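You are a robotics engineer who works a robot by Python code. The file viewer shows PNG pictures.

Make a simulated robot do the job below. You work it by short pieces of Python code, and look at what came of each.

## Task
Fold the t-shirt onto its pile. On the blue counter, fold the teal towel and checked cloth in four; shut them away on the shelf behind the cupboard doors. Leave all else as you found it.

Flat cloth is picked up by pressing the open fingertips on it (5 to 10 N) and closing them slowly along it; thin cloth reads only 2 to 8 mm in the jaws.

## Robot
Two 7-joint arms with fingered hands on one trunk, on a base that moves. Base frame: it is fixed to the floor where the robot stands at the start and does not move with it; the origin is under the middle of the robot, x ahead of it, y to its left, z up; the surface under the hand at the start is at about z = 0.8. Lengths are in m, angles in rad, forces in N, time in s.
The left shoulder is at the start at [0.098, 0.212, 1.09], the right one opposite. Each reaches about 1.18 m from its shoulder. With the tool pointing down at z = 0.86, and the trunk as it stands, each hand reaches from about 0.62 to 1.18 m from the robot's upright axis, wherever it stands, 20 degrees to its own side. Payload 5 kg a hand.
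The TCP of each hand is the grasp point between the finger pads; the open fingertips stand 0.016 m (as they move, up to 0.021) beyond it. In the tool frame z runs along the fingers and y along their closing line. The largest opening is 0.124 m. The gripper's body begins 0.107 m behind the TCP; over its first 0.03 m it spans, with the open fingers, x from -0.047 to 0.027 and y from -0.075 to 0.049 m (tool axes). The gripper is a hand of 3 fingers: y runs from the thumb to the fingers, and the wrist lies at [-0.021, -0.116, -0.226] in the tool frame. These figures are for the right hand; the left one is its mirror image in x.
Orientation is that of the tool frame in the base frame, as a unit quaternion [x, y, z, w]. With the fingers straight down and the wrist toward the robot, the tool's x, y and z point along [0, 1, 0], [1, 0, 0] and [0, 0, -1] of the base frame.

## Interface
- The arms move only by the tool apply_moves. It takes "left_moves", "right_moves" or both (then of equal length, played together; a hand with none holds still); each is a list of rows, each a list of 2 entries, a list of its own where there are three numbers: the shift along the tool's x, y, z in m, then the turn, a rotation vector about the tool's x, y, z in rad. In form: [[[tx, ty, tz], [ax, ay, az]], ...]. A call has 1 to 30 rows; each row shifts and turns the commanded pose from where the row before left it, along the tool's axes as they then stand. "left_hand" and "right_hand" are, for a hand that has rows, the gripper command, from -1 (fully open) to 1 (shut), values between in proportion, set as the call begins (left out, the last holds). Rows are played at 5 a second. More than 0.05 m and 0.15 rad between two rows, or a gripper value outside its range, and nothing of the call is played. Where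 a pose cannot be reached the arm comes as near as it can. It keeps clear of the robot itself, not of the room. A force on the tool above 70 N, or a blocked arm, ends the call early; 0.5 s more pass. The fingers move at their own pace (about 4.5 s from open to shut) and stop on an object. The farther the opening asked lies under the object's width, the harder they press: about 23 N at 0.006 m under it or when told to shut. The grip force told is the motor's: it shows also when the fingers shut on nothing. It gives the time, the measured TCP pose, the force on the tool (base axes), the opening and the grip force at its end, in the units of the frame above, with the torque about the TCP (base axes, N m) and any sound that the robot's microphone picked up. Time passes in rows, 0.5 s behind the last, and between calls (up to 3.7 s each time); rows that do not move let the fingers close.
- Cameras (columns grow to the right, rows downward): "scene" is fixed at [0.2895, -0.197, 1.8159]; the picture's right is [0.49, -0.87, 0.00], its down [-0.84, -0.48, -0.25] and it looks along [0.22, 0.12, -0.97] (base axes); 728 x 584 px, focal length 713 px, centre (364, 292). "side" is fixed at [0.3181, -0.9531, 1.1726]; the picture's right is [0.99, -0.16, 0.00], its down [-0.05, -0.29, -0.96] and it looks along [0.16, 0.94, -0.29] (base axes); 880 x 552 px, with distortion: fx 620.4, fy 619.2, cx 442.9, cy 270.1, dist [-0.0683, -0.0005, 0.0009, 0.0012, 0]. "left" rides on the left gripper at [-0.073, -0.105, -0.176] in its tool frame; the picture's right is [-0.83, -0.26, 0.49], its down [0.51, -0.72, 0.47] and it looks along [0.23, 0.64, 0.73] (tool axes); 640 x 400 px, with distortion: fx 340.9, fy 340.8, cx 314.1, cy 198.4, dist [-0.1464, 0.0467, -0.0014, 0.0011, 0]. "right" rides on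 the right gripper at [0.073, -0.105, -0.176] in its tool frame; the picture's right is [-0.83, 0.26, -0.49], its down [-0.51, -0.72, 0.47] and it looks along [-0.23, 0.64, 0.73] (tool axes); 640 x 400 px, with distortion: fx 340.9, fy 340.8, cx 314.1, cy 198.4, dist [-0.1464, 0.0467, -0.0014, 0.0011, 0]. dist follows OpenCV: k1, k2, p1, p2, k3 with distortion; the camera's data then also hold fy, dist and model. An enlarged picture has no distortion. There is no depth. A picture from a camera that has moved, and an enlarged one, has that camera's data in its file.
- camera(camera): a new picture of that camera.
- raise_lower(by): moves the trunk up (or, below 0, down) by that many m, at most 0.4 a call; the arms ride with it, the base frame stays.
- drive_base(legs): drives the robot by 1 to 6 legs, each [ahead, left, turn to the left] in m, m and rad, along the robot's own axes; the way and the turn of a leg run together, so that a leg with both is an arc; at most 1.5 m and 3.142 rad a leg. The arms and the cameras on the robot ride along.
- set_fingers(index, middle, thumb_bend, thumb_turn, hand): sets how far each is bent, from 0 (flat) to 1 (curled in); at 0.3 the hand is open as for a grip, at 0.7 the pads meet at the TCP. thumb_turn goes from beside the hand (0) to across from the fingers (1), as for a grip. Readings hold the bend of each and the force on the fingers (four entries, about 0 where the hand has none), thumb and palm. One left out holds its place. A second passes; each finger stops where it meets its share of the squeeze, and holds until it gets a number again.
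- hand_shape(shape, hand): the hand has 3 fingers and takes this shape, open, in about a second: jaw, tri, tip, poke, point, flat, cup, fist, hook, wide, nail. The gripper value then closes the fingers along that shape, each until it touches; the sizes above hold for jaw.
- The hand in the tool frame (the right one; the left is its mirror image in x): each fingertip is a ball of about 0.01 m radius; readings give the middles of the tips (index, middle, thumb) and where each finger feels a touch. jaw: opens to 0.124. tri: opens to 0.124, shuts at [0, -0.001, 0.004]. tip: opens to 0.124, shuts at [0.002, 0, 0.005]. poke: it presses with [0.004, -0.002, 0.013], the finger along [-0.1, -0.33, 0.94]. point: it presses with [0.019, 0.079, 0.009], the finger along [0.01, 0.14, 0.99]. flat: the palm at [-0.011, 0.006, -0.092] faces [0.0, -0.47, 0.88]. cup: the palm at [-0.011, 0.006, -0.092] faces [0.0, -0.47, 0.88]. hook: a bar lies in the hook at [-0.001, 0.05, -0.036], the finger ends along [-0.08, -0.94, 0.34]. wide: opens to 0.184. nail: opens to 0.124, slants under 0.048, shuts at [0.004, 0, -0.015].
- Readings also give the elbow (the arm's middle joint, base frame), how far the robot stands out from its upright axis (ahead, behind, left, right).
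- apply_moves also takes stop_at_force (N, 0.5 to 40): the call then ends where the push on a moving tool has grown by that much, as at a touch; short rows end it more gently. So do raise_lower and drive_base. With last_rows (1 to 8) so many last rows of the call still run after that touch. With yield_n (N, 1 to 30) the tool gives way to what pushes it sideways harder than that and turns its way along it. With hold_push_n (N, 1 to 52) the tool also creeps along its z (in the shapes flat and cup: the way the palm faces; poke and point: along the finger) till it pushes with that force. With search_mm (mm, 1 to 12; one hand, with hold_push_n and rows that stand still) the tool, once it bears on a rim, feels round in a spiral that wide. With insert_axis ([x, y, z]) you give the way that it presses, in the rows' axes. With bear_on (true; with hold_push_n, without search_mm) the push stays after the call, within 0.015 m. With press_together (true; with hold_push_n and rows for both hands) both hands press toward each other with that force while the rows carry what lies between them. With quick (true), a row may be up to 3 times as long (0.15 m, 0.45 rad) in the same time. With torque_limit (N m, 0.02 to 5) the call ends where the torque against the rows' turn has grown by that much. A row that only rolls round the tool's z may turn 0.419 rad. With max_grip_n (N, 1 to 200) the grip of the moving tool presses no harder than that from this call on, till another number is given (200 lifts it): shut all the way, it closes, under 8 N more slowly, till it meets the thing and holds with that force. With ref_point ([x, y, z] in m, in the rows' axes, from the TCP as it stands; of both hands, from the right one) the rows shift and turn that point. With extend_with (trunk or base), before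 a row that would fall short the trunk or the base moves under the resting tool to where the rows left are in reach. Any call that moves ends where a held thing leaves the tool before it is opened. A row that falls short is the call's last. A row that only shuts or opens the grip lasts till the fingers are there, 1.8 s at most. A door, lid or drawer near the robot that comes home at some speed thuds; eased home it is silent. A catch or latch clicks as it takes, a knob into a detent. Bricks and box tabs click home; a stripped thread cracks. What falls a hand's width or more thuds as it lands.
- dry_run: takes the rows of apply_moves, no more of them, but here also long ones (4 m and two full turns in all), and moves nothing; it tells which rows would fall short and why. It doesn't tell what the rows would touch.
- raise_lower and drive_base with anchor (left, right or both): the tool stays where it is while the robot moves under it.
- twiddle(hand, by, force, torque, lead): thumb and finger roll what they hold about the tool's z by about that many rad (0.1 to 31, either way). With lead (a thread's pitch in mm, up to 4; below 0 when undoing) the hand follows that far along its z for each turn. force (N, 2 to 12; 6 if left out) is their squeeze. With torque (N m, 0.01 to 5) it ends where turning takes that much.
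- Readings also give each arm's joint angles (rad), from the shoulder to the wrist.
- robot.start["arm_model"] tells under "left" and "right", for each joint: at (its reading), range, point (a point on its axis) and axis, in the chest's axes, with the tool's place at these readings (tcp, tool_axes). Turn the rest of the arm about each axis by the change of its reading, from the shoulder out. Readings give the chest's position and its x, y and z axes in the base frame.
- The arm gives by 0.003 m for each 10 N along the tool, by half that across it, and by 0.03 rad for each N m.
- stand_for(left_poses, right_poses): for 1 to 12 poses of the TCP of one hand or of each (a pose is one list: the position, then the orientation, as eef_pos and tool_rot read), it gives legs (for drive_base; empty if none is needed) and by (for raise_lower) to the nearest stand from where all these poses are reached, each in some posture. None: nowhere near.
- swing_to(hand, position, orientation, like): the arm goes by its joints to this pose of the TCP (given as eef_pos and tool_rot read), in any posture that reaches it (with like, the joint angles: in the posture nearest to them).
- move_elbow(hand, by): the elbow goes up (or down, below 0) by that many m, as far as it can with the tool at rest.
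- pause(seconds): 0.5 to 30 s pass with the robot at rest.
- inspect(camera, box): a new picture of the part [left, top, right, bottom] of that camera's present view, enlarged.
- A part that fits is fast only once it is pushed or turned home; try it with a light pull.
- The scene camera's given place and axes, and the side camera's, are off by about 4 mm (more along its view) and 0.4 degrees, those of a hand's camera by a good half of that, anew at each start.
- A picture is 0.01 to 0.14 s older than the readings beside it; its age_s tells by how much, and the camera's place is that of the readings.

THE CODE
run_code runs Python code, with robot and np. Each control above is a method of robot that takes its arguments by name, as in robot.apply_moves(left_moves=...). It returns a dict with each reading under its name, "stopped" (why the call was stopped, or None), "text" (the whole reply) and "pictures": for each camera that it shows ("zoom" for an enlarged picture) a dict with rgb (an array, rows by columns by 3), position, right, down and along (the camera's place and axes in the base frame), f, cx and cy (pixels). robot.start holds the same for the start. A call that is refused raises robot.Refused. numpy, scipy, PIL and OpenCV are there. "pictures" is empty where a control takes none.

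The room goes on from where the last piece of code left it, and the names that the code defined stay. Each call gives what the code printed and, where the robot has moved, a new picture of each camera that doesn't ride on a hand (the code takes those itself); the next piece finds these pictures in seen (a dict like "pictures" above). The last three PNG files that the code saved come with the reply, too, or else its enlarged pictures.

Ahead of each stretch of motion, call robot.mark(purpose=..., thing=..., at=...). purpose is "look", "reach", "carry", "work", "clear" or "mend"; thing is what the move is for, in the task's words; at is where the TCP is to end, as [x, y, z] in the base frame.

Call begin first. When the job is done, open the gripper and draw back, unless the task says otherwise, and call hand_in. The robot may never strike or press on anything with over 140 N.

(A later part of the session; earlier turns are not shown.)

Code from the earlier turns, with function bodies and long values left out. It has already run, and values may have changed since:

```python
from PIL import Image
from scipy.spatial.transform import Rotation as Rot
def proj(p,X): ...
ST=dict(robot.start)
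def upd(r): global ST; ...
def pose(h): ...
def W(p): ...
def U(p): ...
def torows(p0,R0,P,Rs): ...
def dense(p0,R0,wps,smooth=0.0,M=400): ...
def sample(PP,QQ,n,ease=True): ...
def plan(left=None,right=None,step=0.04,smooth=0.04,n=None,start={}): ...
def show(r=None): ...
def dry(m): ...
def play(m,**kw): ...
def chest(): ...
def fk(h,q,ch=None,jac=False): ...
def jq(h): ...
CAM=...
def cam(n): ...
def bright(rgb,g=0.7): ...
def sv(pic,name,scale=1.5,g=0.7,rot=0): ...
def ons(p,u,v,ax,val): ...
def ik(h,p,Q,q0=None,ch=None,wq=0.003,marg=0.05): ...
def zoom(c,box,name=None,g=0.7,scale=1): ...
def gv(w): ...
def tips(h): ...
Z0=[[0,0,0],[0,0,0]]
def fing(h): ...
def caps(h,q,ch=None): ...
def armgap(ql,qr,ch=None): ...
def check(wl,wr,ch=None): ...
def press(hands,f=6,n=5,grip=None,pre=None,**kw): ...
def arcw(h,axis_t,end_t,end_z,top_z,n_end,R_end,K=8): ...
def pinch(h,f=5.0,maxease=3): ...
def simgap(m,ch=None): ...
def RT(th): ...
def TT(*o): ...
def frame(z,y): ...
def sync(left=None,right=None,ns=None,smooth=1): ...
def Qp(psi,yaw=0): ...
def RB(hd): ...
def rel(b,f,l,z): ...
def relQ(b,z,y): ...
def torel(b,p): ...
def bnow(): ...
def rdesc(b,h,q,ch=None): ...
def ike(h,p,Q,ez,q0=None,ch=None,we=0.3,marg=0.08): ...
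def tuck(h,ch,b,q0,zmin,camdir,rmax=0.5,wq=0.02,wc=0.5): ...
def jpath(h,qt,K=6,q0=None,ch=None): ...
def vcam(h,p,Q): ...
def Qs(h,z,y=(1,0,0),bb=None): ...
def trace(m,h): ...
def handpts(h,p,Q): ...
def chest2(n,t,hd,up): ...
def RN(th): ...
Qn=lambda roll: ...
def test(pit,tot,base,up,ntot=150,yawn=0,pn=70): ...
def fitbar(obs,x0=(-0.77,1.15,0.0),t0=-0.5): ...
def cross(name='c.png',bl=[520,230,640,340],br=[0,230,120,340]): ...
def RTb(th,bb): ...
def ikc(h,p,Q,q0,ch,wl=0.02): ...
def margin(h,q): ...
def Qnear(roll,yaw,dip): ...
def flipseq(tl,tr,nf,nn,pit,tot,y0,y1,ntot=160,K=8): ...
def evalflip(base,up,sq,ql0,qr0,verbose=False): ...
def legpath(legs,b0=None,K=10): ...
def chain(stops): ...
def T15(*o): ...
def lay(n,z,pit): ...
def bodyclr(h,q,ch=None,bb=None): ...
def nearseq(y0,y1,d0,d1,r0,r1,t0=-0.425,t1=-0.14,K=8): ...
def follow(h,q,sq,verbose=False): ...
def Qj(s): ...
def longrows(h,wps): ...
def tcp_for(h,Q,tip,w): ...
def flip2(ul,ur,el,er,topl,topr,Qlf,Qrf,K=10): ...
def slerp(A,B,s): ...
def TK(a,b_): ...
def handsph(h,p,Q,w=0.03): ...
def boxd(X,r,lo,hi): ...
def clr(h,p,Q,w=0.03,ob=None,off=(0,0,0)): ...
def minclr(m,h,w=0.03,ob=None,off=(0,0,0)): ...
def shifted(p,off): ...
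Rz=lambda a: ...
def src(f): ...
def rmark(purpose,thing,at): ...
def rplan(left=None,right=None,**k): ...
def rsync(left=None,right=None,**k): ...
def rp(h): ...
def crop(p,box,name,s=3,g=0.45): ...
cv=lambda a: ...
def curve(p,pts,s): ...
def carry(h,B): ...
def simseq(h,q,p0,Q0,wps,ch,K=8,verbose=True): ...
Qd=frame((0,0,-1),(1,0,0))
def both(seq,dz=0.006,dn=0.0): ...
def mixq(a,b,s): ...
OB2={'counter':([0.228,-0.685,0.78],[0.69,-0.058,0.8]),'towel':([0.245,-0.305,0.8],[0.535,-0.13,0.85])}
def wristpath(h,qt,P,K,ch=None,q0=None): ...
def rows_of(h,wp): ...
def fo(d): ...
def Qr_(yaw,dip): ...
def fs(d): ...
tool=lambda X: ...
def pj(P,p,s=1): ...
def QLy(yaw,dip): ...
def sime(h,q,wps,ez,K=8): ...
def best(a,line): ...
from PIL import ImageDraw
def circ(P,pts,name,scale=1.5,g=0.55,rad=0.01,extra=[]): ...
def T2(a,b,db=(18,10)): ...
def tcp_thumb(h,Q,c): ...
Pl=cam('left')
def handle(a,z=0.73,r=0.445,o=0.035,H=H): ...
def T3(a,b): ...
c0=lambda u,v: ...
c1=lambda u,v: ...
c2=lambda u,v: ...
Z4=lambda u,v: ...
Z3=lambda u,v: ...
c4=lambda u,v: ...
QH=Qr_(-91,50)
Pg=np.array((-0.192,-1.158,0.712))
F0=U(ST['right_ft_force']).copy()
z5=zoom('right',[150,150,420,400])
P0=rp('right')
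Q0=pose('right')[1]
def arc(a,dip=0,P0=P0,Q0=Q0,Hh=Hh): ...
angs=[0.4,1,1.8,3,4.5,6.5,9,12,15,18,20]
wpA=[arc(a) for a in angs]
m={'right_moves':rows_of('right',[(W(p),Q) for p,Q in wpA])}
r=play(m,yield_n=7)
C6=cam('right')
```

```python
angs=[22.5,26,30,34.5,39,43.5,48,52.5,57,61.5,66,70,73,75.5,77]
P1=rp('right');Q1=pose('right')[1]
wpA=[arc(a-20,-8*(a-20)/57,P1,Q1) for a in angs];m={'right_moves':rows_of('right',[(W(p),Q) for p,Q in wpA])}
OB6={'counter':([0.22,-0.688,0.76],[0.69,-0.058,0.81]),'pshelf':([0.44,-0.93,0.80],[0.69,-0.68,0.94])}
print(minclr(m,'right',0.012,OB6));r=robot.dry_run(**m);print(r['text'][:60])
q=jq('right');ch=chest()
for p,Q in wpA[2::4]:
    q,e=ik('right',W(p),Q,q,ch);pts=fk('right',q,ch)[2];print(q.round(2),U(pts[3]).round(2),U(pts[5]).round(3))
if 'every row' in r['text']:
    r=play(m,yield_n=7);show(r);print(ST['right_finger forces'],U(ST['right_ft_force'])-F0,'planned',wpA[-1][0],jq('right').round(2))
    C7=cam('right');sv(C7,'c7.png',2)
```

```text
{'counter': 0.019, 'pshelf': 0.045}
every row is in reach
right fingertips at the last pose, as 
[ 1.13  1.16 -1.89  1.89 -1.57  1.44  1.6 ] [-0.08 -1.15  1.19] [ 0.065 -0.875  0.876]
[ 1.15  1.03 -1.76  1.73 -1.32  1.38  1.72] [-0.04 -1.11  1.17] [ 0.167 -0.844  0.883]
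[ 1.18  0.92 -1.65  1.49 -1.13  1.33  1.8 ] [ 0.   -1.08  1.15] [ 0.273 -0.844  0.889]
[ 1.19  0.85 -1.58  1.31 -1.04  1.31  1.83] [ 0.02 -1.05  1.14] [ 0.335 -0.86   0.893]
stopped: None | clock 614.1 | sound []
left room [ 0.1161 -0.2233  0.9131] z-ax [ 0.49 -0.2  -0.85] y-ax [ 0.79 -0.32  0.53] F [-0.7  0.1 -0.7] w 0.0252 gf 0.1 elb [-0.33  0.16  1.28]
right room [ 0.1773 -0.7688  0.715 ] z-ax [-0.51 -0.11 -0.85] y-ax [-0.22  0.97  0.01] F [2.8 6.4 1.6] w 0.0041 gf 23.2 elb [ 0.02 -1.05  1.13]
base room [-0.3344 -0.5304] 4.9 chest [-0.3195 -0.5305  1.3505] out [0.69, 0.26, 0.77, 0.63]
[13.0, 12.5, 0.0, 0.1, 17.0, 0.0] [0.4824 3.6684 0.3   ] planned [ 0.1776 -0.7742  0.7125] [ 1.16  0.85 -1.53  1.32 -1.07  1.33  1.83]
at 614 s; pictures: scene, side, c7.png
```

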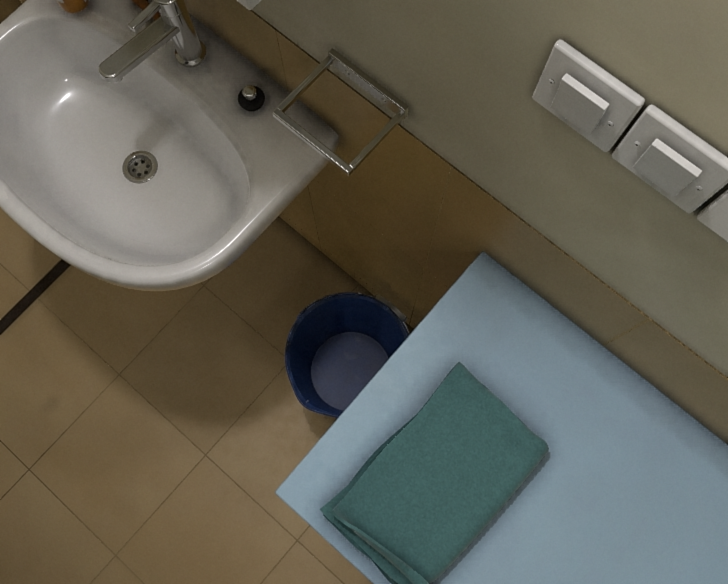

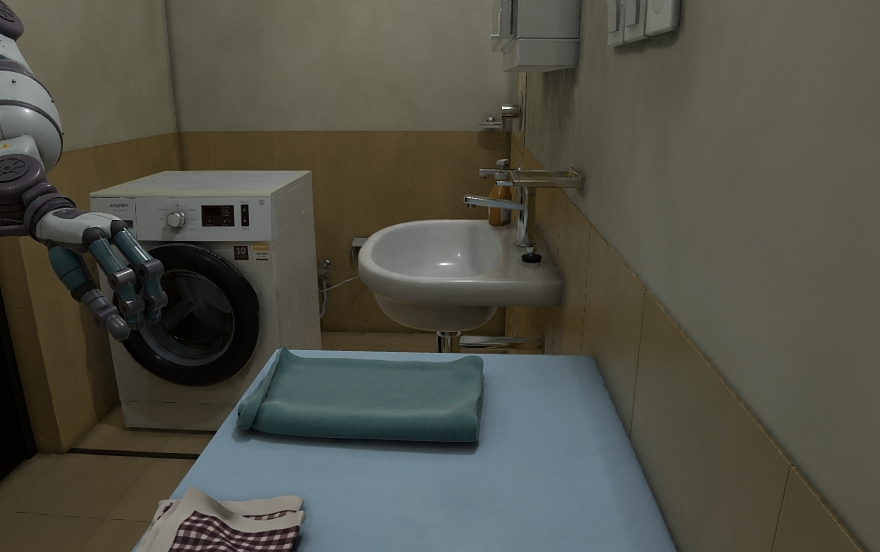

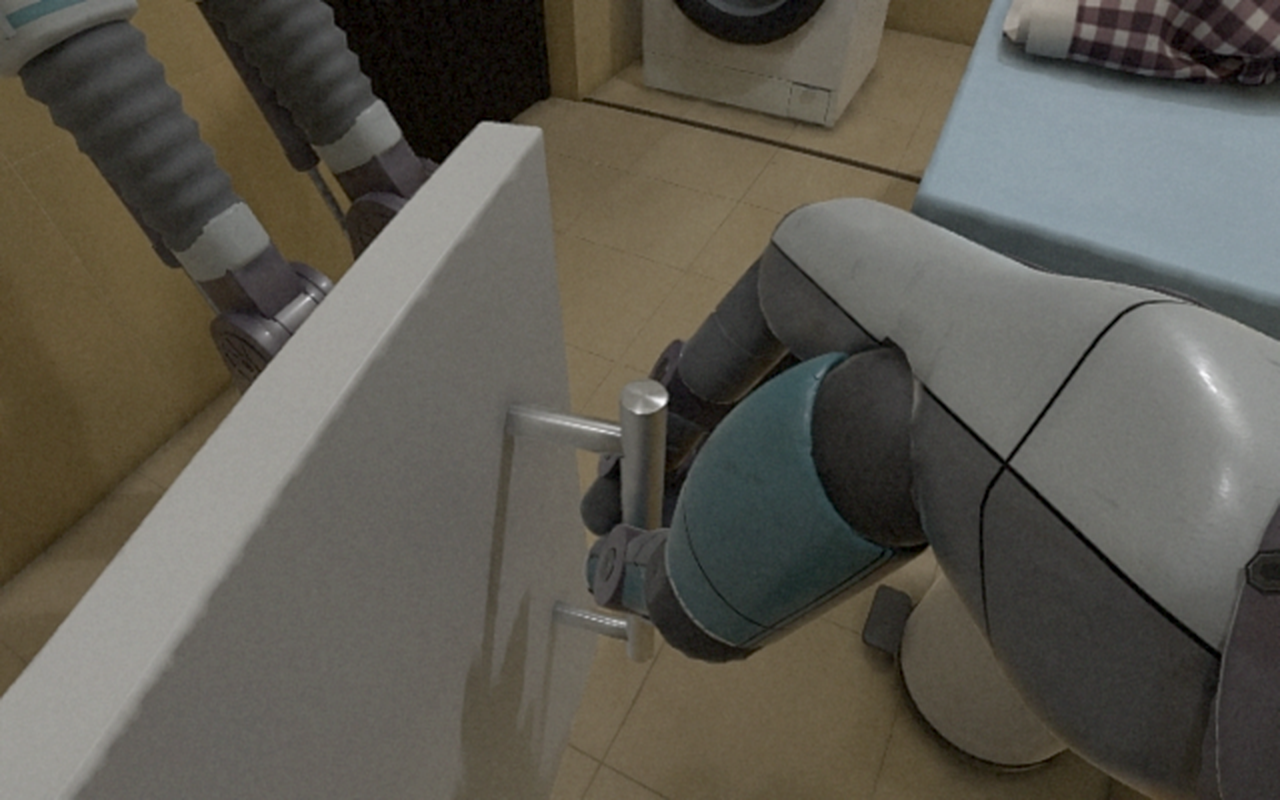

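```python
Pdoor=rp('right').copy();Qdoor=pose('right')[1];qdoor=jq('right').copy();Pshut=P0.copy();Qshut=Q0;Pmid=P1.copy()
ch=chest();ql=jq('left');print(ql.round(2),CAM['left'].keys())
def campic(h,p,Q,ref):
    d=dict(ref);Qm=Q.as_matrix();d['position']=p+Qm@CAM[h]['p'];d['along']=Qm@CAM[h]['a'];d['right']=Qm@CAM[h]['r'];d['down']=np.cross(d['along'],d['right']);return d
tg=W(np.array([(-0.22,-1.19,0.51),(0.22,-1.19,0.51),(-0.22,-1.19,0.83),(0.22,-1.19,0.83),(0,-1.55,0.51),(0,-0.95,0.75)]))
res=[]
for P in [(0.03,-0.04,0.88),(0.06,0.02,0.88),(0.0,0.0,0.85),(0.08,-0.02,0.92)]:
  for yw in (-40,-50,-60,-70):
    for pt in (15,25,35,45):
        Q=Rz(yw)*RT(-pt)*Qd;p=W(np.array(P));uv,d=proj(campic('left',p,Q,Pl),tg)
        ok=(uv[:,0]>355).all() and (uv[:,0]<630).all() and (uv[:,1]>10).all() and (uv[:,1]<390).all()
        if ok:
            q,e=ik('left',p,Q,ql,ch);pts=fk('left',q,ch)[2];fa=Q.inv().apply(pts[3]-pts[5]);fa/=np.linalg.norm(fa)
            print(P,yw,pt,'err %.3f'%e,q.round(2),'fa',fa.round(2),'elb',U(pts[3]).round(2),uv.min(0).round(),uv.max(0).round())
```

```text
[ 0.47  1.48 -1.06  2.32 -0.88 -0.49  1.97] dict_keys(['p', 'r', 'd', 'a'])
(0.03, -0.04, 0.88) -70 35 err 0.000 [ 0.48  1.56 -1.03  1.67 -0.05  1.06  0.83] fa [-0.67  0.25 -0.7 ] elb [-0.34  0.16  1.32] [389.  28.] [544. 165.]
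(0.03, -0.04, 0.88) -70 45 err 0.000 [ 0.35  1.49 -0.92  1.57  0.05  1.23  0.75] fa [-0.67  0.41 -0.63] elb [-0.33  0.16  1.28] [417.  74.] [576. 210.]
(0.06, 0.02, 0.88) -70 35 err 0.000 [ 0.45  1.49 -0.89  1.47 -0.14  1.21  0.93] fa [-0.76  0.3  -0.58] elb [-0.33  0.16  1.28] [398.  22.] [549. 156.]
(0.06, 0.02, 0.88) -70 45 err 0.000 [ 0.33  1.4  -0.76  1.36 -0.07  1.37  0.89] fa [-0.77  0.43 -0.48] elb [-0.33  0.15  1.24] [426.  69.] [581. 202.]
(0.0, 0.0, 0.85) -70 35 err 0.000 [ 0.42  1.55 -1.04  1.56 -0.02  1.16  0.74] fa [-0.64  0.36 -0.68] elb [-0.34  0.16  1.31] [380.  24.] [530. 158.]
(0.0, 0.0, 0.85) -70 45 err 0.000 [ 0.28  1.46 -0.9   1.44  0.04  1.34  0.7 ] fa [-0.64  0.51 -0.57] elb [-0.34  0.16  1.27] [408.  72.] [560. 204.]
(0.08, -0.02, 0.92) -70 35 err 0.000 [ 0.52  1.53 -0.92  1.61 -0.13  1.11  1.  ] fa [-0.77  0.19 -0.6 ] elb [-0.33  0.16  1.31] [407.  30.] [562. 166.]
(0.08, -0.02, 0.92) -70 45 err 0.000 [ 0.41  1.46 -0.82  1.51 -0.02  1.26  0.91] fa [-0.77  0.34 -0.54] elb [-0.32  0.16  1.27] [434.  76.] [595. 212.]
at 614 s; pictures: none, as the robot has not moved
```

```python
QLm=Rz(-70)*RT(-40)*Qd;PLm=np.array((0.04,0.01,0.885))
qt,e=ik('left',W(PLm),QLm,np.array([0.4,1.45,-0.85,1.45,-0.1,1.25,0.85]),ch)
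K=16
wl=wristpath('left',qt,[PLm],K,ch)
Rw=[(Pdoor,Qdoor),(Pdoor+[0.004,-0.002,0.07],Qdoor),(Pdoor+[0.0,0.0,0.16],Rz(-12)*Qdoor)]
mr=rsync(right=Rw,ns=[4,6,6],smooth=1)
m={'left_moves':rows_of('left',wl),'right_moves':mr['right_moves']}
print(max(np.linalg.norm(x[1]) for x in m['left_moves']),[ (U(w[0]).round(2).tolist(),U(w[1].apply([0,0,1])).round(2).tolist()) for w in wl[3::4]])
print(minclr(m,'right',0.034,OB6),minclr(m,'left',0.025,OB2));r=robot.dry_run(**m);print(r['text'][:60])
if 'every row' in r['text']:
    rmark('clear','cupboard door',Rw[-1][0])
    r=play(m,right_hand=gv(0.034));show(r);print(jq('left').round(2),jq('right').round(2))
    Pl=cam('left');sv(Pl,'l.png',2);M1=zoom('left',[380,30,600,200],'m1.png',0.5,2)
```

```text
0.10554247594503402 [([0.1, -0.16, 0.91], [0.32, -0.15, -0.94]), ([0.08, -0.11, 0.9], [0.19, -0.21, -0.96]), ([0.06, -0.05, 0.89], [0.14, -0.38, -0.92]), ([0.04, 0.01, 0.88], [0.22, -0.6, -0.77])]
{'counter': 0.011, 'pshelf': 0.042} {'counter': 0.138, 'towel': 0.116}
every row is in reach
left fingertips at the last pose, as n
stopped: None | clock 618.8 | sound []
left room [0.0402 0.0079 0.8859] z-ax [ 0.23 -0.6  -0.76] y-ax [ 0.26 -0.72  0.64] F [-1.1  0.3 -2. ] w 0.0252 gf 0.1 elb [-0.33  0.16  1.3 ]
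right room [ 0.1773 -0.7709  0.8745] z-ax [-0.52 -0.   -0.86] y-ax [-0.02  1.    0.  ] F [3.3 1.2 0.8] w 0.0353 gf 0.0 elb [-0.03 -1.12  1.21]
base room [-0.3344 -0.5304] 4.9 chest [-0.3195 -0.5311  1.3506] out [0.67, 0.26, 0.81, 0.7]
[ 0.63  1.52 -1.16  1.49  0.    1.25  0.81] [ 1.27  1.08 -1.44  1.65 -1.    1.28  2.15]
at 619 s; pictures: scene, side, l.png, m1.png
```

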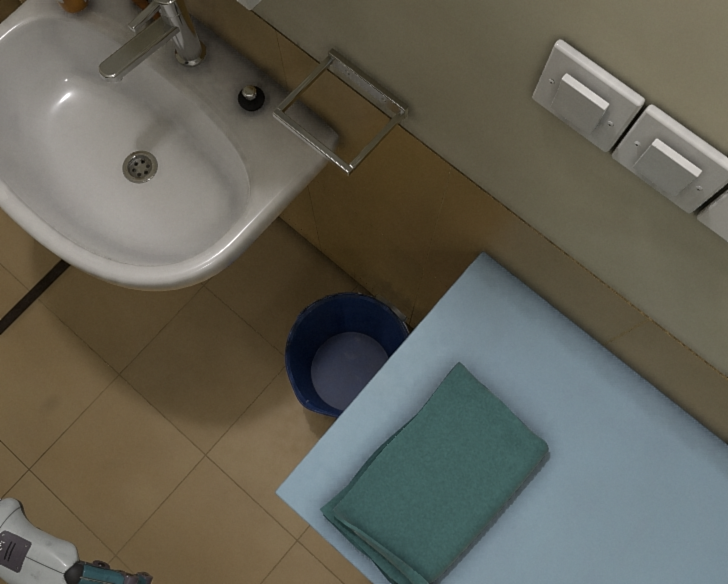

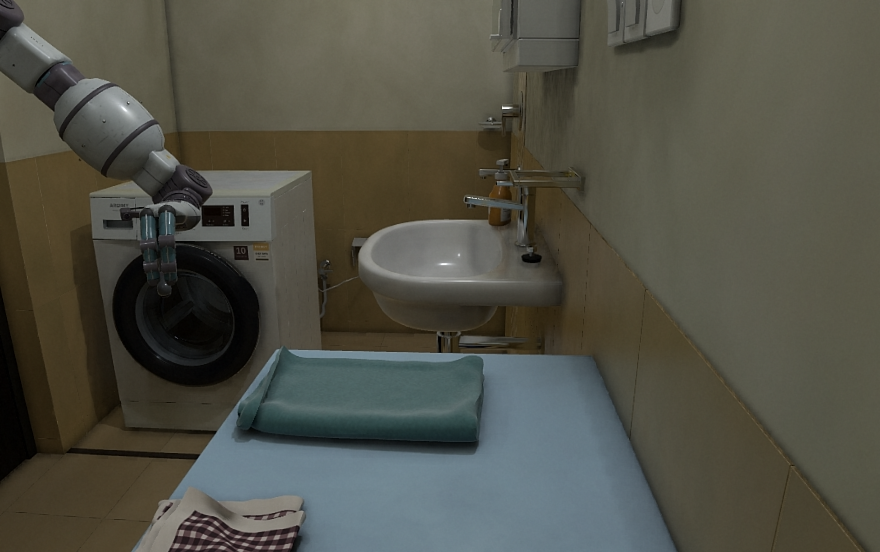

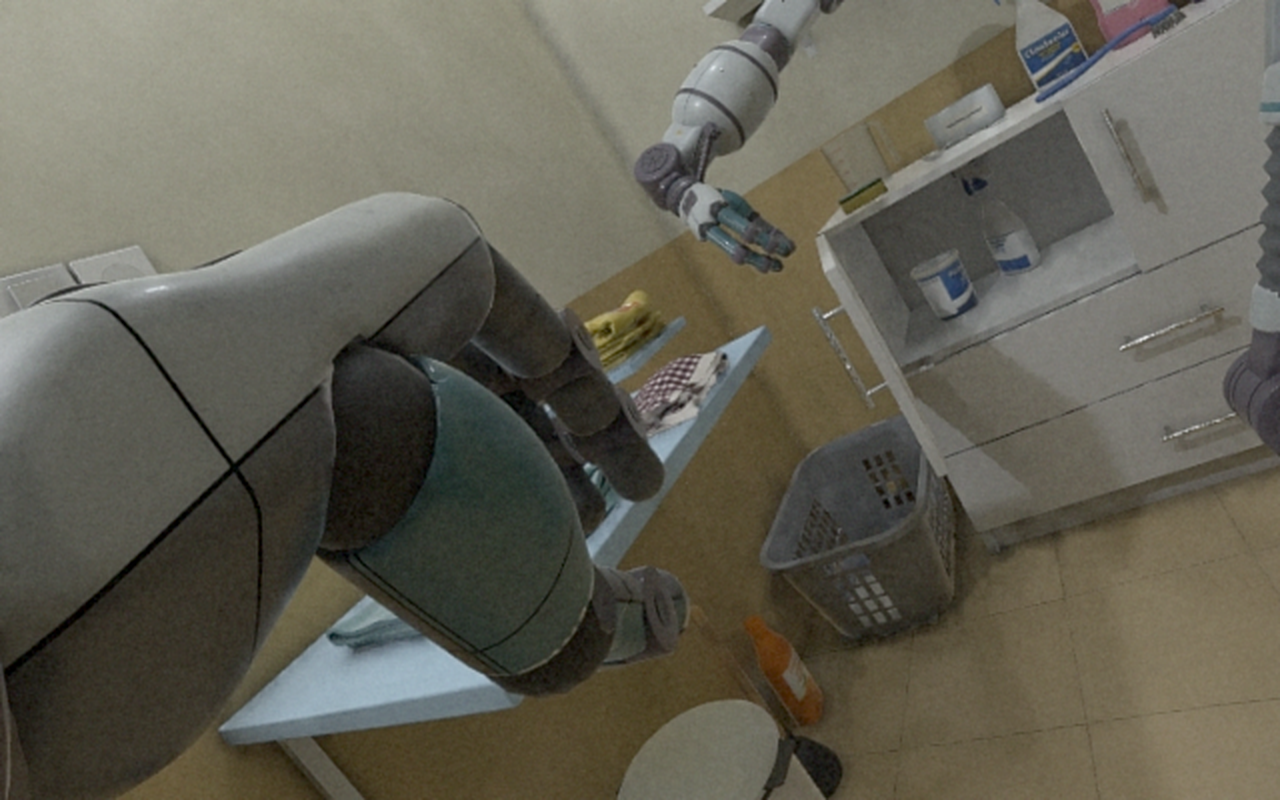

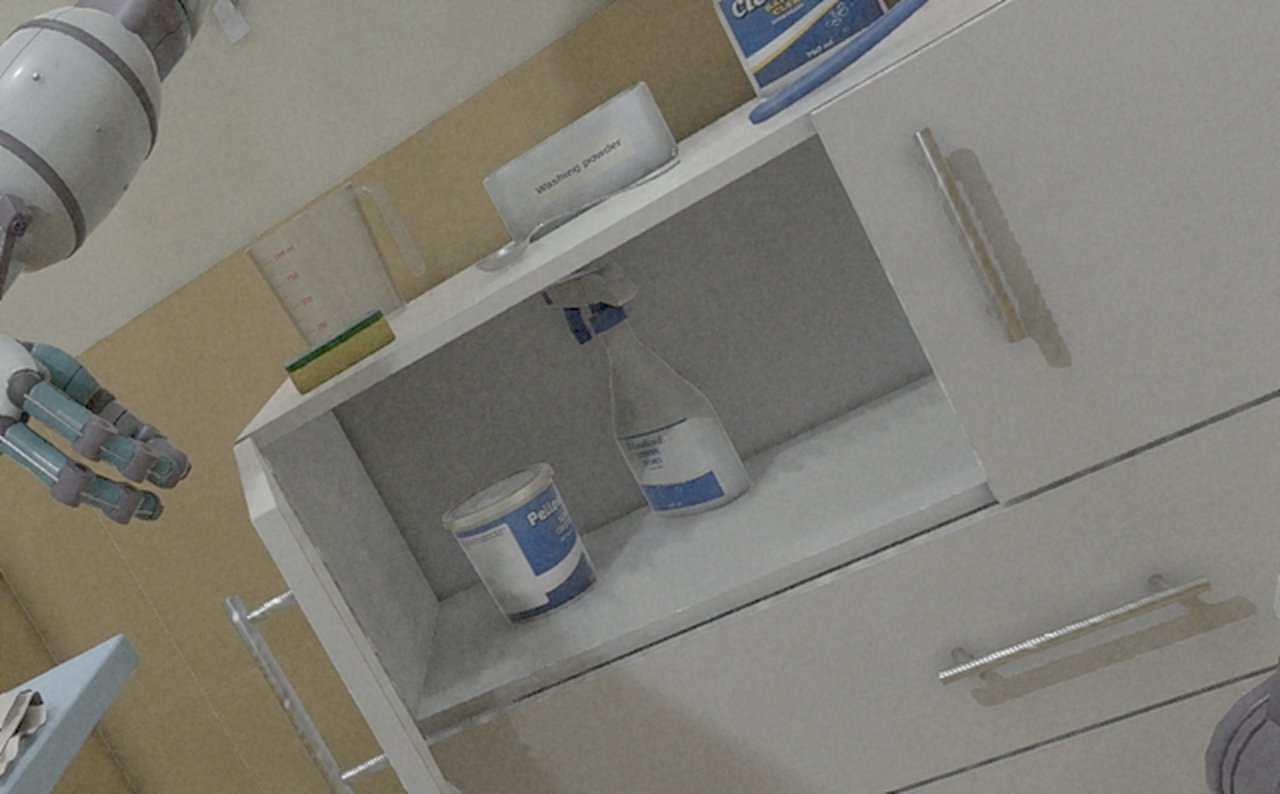

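```python
print(U(M1['position']))
m1=lambda u,v:(M1,u/2-.25,v/2-.25)
def o(P,u,v,ax,val): return ons(P,u/2-.25,v/2-.25,ax,val).round(3)
print('R bar top',o(M1,921,131,1,-1.155),'bottom',o(M1,1017,340,1,-1.155))
print('seam top',o(M1,812,113,1,-1.19),'bottom',o(M1,1002,503,1,-1.19))
print('floor front R',o(M1,988,482,1,-1.21),'L',o(M1,419,722,1,-1.21),'under',o(M1,995,500,1,-1.21))
print('top under R',o(M1,818,133,1,-1.21),'L',o(M1,262,447,1,-1.21),'top',o(M1,237,440,1,-1.21))
M2=zoom('left',[440,75,570,165],'m2.png',0.45,2)
```

```text
[-0.0949  0.1644  0.9541]
R bar top [-0.287 -1.155  0.764] bottom [-0.284 -1.155  0.597]
seam top [-0.242 -1.19   0.811] bottom [-0.239 -1.19   0.475]
floor front R [-0.239 -1.21   0.488] L [ 0.222 -1.21   0.493] under [-0.238 -1.21   0.472]
top under R [-0.242 -1.21   0.793] L [ 0.218 -1.21   0.799] top [ 0.234 -1.21   0.817]
at 619 s; pictures: m2.png
```

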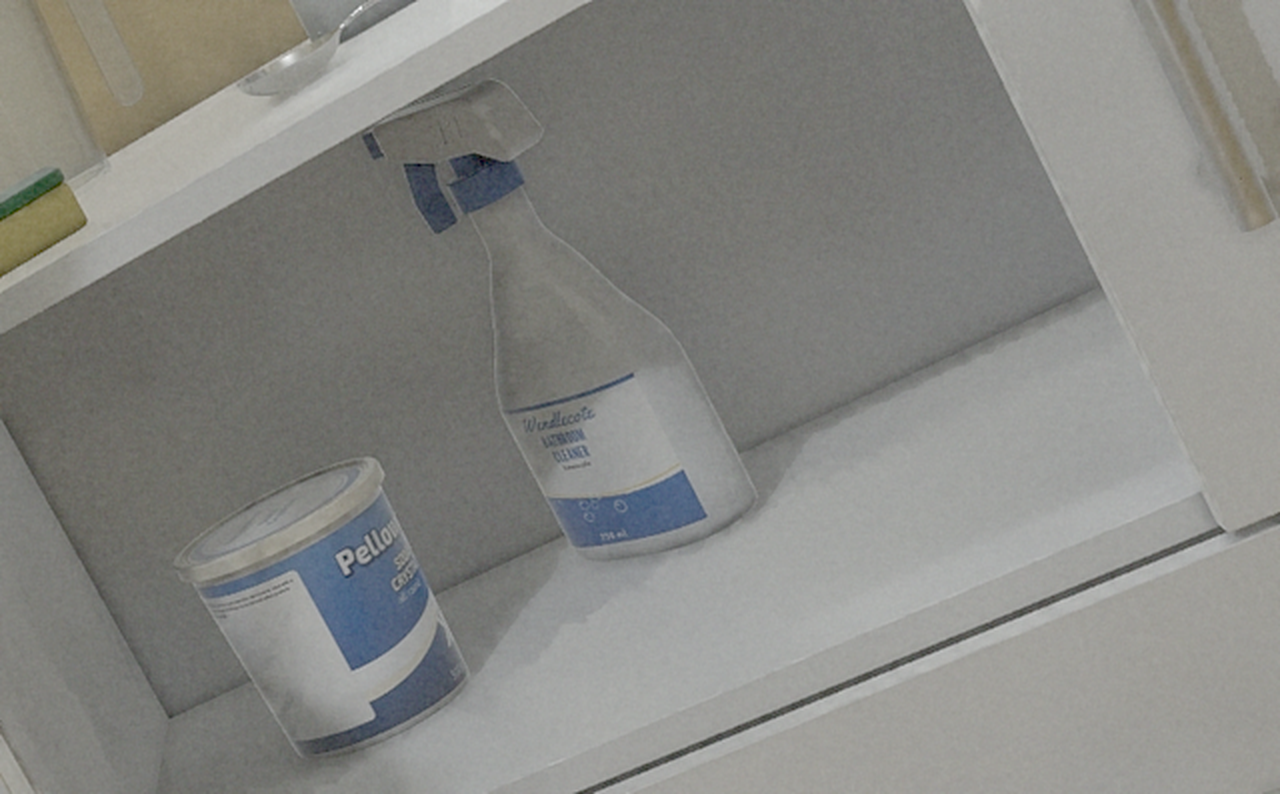

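```python
print('front edge',[o(M2,u,v,1,-1.21) for u,v in ((1195,492),(630,665),(400,752))])
zf=0.4895
for nm,(u,v) in dict(backL=(170,716),backM=(500,565),backR=(1098,290),tubL=(303,756),tubF=(390,742),tubR=(468,682),botL=(590,557),botF=(680,548),botR=(756,500)).items():
    print(nm,o(M2,u,v,2,zf))
print('tub top',o(M2,180,570,1,-1.42),o(M2,380,465,1,-1.42),'spray top',o(M2,495,80,1,-1.47),o(M2,365,135,1,-1.47))
im=Image.fromarray(bright(C6['rgb'],0.5)).crop((0,90,130,340)).resize((520,1000),Image.LANCZOS);im.save('c6.png')
for nm,(u,v) in dict(b1front=(60,545),b1right=(128,470),b1left=(5,515),b2=(120,423),b2r=(152,410),edge=(178,440)).items(): print(nm,o(C6,u,v,2,0.51))
print(U(C6['position']))
```

```text
front edge [array([-0.237, -1.21 ,  0.489]), array([-0.029, -1.21 ,  0.521]), array([ 0.071, -1.21 ,  0.528])]
backL [ 0.222 -1.602  0.49 ]
backM [ 0.022 -1.588  0.49 ]
backR [-0.276 -1.569  0.49 ]
tubL [ 0.137 -1.4    0.49 ]
tubF [ 0.09  -1.357  0.49 ]
tubR [ 0.048 -1.398  0.489]
botL [-0.023 -1.52   0.49 ]
botF [-0.063 -1.46   0.49 ]
botR [-0.103 -1.482  0.49 ]
tub top [ 0.147 -1.42   0.61 ] [ 0.037 -1.42   0.612] spray top [-0.088 -1.47   0.753] [-0.027 -1.47   0.762]
b1front [-0.362 -1.515  0.51 ]
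b1right [-0.438 -1.481  0.51 ]
b1left [-0.408 -1.601  0.51 ]
b2 [-0.506 -1.523  0.51 ]
b2r [-0.516 -1.49   0.51 ]
edge [-0.465 -1.439  0.51 ]
[-0.0365 -0.9977  0.8937]
at 619 s; pictures: c6.png
```

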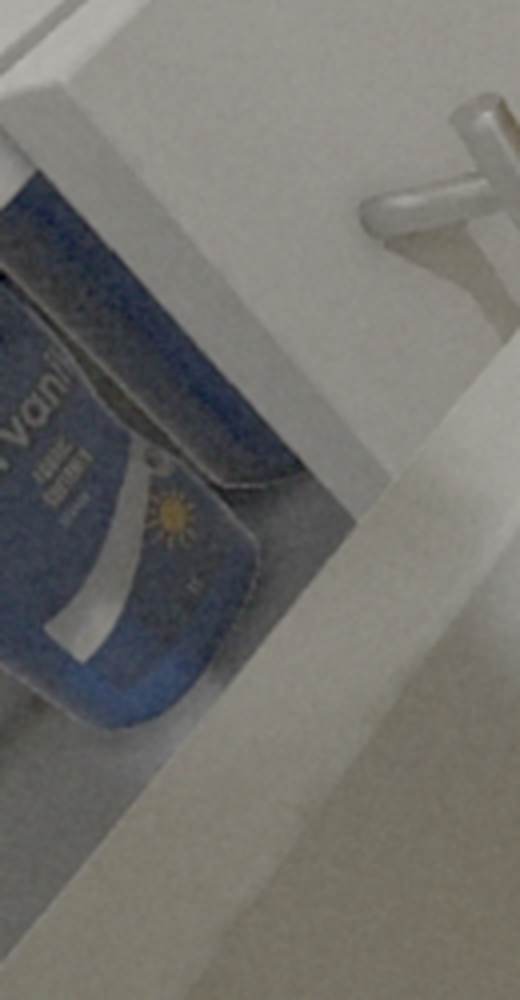

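```python
for f in (handsph,armgap,boxd,chest2,trace,torows,dense,sample,longrows):
    try: print(src(f))
    except Exception as e: print('ERR',e)
q=jq('right');p,Q,pts=fk('right',q,chest());print(U(pts).round(3))
im=Image.fromarray(bright(Pl['rgb'],0.6));im=im.resize((1280,800));d=ImageDraw.Draw(im)
for u in np.linspace(0,1,8):
    x=pts[5]+(pts[3]-pts[5])*u;uv,dep=proj(Pl,x);R=Pl['f']*0.07/dep[0]*2;a,b=uv[0]*2;d.ellipse([a-R,b-R,a+R,b+R],outline='red')
im.crop((560,0,900,320)).resize((1020,960)).save('o.png')
```

```text
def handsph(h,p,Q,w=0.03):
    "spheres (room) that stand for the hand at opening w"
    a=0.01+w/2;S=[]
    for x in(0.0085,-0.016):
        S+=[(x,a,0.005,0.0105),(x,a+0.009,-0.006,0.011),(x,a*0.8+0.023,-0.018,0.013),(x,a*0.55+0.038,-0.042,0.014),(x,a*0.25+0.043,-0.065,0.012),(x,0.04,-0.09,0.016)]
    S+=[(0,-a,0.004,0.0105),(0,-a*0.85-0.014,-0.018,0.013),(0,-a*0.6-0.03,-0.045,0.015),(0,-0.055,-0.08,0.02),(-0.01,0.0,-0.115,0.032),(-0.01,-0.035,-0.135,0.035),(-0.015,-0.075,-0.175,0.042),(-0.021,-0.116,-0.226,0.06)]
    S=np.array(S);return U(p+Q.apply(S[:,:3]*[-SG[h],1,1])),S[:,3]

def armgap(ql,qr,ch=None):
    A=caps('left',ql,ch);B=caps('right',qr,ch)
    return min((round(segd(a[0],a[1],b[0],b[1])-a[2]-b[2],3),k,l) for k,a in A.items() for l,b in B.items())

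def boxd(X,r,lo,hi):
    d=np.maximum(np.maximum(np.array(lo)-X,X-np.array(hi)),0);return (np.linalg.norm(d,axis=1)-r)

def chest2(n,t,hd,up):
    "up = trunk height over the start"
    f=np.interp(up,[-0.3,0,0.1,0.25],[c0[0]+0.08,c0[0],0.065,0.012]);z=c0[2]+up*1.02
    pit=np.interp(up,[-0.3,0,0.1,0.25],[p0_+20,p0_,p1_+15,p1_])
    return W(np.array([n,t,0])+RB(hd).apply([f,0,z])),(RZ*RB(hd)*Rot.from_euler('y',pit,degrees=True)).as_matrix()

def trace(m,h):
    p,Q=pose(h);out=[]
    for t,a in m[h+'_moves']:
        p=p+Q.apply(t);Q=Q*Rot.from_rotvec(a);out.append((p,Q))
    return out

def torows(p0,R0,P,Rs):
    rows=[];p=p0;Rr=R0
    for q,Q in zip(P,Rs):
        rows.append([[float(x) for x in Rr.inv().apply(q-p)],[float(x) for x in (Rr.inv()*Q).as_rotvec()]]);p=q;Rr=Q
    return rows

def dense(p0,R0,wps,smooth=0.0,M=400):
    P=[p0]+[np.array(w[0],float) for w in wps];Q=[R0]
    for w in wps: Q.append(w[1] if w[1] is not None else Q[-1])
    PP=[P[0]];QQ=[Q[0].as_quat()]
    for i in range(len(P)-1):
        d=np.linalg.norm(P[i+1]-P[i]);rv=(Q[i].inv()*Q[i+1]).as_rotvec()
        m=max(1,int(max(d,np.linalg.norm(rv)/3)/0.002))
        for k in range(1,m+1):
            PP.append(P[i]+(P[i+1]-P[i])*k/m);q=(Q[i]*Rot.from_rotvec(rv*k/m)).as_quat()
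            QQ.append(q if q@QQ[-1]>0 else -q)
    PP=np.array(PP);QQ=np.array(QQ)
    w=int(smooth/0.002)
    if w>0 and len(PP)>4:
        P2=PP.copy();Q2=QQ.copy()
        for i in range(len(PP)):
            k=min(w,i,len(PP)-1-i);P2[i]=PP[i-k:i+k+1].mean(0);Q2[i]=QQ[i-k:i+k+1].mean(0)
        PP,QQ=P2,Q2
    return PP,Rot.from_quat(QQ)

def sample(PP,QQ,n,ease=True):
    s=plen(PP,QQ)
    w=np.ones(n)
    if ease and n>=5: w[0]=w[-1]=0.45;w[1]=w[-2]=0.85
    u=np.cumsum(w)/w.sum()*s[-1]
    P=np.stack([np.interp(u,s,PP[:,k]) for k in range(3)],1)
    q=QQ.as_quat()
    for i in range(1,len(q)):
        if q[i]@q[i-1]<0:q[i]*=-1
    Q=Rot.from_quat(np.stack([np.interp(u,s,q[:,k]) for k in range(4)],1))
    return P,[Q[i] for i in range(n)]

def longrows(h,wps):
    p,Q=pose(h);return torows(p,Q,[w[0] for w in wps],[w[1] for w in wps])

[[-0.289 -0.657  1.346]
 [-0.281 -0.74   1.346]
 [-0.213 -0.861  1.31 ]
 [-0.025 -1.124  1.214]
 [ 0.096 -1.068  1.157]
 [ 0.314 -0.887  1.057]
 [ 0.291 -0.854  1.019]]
at 619 s; pictures: o.png
```

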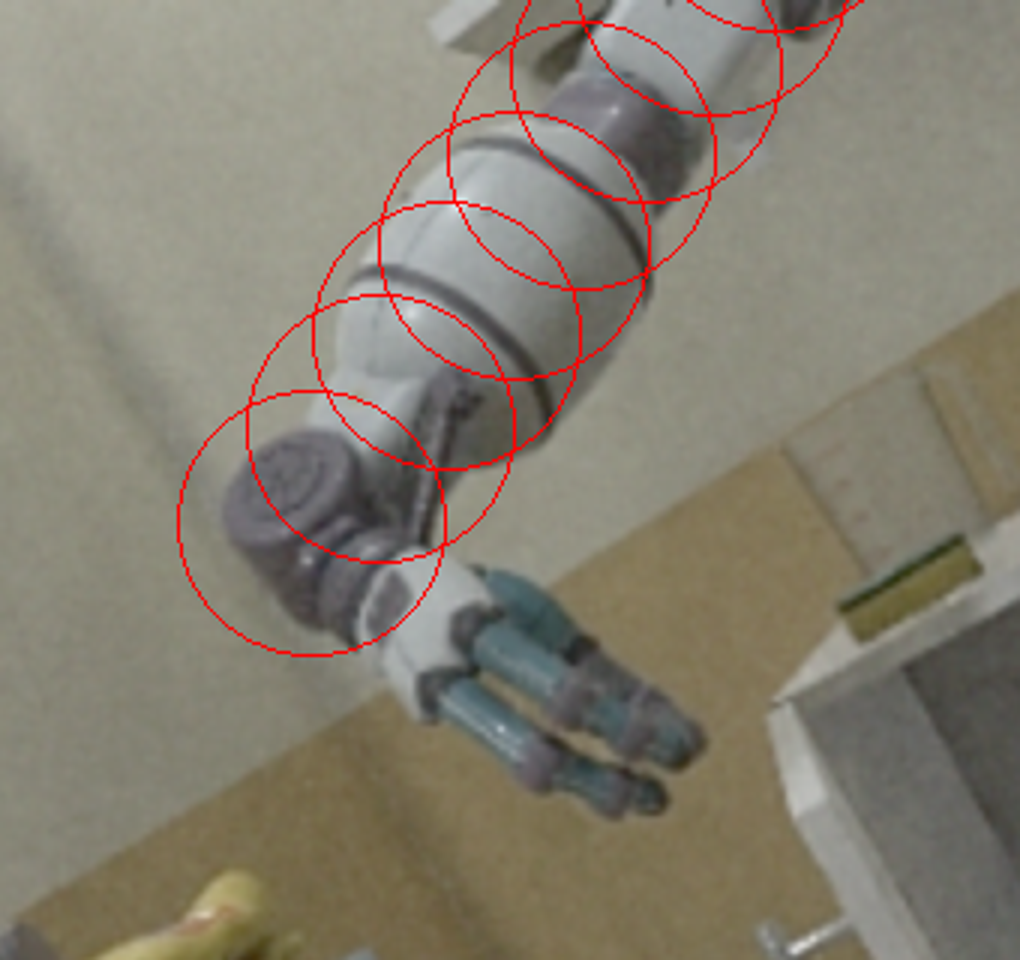

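```python
for f in [plan,sync,rplan,rsync,rmark,rp,play,dry,trace,simgap,armgap,caps,handsph,boxd,clr,minclr,Qnear,Qr_,fk,chest,chest2,ik,ike,sime,wristpath]:
    try:
        print(src(f))
    except Exception as e:
        print(f,e)
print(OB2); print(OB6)
```

```text
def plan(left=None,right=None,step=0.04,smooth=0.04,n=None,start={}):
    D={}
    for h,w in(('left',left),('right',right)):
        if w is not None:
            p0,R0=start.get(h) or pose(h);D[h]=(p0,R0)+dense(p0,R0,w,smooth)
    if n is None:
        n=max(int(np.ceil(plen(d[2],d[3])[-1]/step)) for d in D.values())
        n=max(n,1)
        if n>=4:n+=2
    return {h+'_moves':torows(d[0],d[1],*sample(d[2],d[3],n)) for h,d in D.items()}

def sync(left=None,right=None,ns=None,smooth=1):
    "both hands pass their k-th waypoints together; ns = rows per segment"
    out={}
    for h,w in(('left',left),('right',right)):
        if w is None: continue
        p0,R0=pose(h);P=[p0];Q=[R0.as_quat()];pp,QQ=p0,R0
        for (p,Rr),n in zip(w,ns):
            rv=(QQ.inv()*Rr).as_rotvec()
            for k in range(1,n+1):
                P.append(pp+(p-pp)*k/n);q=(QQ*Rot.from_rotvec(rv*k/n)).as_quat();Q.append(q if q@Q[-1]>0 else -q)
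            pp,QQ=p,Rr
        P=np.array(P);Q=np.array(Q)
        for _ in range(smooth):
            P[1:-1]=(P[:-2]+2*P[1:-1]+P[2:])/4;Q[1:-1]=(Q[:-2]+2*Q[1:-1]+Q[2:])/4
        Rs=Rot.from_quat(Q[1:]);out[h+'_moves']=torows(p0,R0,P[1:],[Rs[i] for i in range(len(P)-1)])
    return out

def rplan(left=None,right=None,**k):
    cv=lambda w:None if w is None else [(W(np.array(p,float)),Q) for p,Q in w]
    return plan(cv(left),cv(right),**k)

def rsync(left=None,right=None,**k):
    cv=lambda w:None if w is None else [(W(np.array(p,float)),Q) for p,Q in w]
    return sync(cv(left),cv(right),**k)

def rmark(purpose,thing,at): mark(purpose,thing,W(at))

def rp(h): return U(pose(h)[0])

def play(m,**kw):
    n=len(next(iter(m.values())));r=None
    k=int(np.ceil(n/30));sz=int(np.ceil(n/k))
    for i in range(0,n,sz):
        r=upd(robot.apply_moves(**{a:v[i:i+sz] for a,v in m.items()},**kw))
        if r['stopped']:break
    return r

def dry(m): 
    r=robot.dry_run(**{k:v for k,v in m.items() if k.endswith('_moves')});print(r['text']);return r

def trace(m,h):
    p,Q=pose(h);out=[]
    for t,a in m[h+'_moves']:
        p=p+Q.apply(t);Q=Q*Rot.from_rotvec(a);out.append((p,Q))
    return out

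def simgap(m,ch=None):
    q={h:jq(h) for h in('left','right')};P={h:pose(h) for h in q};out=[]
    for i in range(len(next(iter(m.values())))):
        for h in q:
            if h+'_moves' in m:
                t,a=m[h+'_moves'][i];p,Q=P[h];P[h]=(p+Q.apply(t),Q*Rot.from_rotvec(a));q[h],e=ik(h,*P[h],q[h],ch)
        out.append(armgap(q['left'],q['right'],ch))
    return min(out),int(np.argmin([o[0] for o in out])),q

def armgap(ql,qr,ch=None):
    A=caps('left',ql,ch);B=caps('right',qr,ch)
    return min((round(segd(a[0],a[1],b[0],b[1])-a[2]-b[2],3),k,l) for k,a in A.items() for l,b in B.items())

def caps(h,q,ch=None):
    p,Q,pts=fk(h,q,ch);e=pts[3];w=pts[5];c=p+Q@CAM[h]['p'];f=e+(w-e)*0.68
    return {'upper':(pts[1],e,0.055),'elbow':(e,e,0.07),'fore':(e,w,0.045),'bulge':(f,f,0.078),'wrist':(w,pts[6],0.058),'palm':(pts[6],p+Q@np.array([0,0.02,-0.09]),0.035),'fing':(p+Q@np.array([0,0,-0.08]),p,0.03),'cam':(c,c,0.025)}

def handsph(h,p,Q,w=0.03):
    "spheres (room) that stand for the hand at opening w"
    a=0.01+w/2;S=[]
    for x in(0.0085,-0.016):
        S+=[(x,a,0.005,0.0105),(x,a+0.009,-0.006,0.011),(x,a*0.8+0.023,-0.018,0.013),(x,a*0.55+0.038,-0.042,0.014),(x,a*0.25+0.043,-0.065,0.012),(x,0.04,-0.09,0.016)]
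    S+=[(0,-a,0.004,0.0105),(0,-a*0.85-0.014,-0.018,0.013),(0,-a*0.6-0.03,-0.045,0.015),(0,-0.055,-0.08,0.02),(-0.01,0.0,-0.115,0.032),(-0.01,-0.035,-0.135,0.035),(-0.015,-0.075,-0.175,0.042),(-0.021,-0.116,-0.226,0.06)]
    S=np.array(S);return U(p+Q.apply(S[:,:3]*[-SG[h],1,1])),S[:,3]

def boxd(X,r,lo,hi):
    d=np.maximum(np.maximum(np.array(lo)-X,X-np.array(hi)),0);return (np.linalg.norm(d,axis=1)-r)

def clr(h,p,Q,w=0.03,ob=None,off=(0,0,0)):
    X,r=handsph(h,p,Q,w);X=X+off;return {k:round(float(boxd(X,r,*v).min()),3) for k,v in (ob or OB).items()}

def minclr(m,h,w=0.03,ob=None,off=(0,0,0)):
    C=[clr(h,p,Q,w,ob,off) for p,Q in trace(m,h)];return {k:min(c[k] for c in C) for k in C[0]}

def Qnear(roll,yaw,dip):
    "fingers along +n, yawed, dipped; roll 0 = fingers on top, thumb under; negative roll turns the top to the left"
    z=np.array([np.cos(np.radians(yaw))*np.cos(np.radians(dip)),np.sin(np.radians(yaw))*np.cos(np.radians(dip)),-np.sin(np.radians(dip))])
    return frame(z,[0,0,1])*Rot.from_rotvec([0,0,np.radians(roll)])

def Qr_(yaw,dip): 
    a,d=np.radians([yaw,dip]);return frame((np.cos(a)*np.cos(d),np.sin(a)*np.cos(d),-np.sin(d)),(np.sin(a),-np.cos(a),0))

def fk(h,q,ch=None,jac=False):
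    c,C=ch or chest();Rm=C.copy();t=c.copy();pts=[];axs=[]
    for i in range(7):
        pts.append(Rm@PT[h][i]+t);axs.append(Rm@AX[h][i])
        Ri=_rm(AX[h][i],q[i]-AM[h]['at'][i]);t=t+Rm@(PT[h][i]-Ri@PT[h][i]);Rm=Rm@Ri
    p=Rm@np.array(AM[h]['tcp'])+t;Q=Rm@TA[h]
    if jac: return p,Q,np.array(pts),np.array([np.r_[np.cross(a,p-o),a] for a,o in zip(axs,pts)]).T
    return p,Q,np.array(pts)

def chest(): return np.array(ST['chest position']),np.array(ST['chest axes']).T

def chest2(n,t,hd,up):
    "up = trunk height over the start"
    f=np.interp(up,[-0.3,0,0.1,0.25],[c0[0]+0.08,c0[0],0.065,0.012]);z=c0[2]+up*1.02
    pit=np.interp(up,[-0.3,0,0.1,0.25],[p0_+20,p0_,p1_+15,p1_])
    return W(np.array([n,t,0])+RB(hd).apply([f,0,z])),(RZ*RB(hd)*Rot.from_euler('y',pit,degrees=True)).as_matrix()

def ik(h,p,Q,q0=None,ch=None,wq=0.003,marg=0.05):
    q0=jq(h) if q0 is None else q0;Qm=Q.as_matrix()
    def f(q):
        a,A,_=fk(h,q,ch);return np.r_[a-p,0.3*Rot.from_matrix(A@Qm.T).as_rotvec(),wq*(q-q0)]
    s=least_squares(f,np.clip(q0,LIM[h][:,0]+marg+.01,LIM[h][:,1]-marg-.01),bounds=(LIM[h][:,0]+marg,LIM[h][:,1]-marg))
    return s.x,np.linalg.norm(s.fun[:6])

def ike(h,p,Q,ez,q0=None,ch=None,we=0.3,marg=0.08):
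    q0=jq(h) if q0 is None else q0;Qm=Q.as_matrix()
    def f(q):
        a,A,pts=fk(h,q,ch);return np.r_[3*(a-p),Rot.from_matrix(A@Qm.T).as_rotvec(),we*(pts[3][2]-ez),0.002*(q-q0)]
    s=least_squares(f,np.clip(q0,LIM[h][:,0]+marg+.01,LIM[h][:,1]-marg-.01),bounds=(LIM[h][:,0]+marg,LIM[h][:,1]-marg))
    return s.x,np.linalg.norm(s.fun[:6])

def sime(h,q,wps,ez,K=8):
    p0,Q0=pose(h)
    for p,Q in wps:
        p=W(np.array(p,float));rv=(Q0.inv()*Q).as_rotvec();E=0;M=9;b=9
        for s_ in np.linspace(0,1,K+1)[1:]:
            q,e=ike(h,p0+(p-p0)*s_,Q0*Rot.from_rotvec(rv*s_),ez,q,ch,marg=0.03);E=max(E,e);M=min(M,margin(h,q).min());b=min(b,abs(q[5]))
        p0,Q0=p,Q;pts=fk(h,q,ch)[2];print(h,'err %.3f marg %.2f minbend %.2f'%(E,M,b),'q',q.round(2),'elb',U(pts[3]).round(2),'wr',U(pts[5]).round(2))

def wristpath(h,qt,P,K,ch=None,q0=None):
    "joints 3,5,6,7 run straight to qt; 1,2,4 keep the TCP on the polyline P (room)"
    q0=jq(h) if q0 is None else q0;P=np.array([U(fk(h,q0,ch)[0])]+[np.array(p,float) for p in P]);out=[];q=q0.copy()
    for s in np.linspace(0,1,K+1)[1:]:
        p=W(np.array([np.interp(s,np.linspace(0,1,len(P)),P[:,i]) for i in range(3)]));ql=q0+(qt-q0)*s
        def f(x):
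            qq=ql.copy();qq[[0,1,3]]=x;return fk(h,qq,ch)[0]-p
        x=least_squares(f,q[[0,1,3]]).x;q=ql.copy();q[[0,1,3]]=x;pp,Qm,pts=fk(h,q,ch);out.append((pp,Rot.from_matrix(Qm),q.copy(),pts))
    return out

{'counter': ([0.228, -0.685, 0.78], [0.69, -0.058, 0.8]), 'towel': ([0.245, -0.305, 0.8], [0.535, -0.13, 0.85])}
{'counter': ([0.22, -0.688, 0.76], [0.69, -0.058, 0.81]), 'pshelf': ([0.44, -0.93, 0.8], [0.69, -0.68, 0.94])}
at 619 s; pictures: none, as the robot has not moved
```

```python
for c in ['scene','side','left','right']:
    p=cam(c); sv(p,f'n_{c}.png',1.5 if c in('left','right') else 1.3)
print(src(cam)); print(src(zoom)); print(src(campic)); print(src(chain)); print(src(circ))
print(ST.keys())
print(U(chest()[0]), chest()[1].round(3))
```

```text
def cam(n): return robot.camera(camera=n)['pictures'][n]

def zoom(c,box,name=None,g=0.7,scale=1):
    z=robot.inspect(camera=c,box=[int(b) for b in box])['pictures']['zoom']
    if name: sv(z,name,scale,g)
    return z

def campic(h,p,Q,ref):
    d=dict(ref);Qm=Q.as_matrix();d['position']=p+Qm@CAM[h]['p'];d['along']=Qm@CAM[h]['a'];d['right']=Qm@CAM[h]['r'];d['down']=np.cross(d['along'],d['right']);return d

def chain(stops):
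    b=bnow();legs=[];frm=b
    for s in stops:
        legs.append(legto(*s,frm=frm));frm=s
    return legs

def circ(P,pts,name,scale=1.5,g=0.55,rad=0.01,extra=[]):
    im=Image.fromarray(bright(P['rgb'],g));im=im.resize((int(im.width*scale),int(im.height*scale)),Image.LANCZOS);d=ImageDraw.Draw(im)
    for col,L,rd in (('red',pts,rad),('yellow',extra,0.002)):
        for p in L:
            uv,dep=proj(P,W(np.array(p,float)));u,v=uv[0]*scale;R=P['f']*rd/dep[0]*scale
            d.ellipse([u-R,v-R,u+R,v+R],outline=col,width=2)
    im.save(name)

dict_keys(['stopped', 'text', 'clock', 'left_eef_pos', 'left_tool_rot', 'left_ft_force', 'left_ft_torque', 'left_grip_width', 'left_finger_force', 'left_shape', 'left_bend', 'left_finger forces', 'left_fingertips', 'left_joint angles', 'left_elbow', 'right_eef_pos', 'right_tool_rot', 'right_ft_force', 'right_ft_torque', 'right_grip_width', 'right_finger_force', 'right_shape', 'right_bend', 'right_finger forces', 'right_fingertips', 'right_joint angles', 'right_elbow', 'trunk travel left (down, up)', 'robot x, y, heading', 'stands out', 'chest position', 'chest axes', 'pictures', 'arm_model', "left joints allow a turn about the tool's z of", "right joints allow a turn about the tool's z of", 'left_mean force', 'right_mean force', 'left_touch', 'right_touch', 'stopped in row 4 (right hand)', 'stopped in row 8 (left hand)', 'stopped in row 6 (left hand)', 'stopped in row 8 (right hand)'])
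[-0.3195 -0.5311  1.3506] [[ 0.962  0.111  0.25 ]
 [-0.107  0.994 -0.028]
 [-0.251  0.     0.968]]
at 619 s; pictures: n_side.png, n_left.png, n_right.png
```

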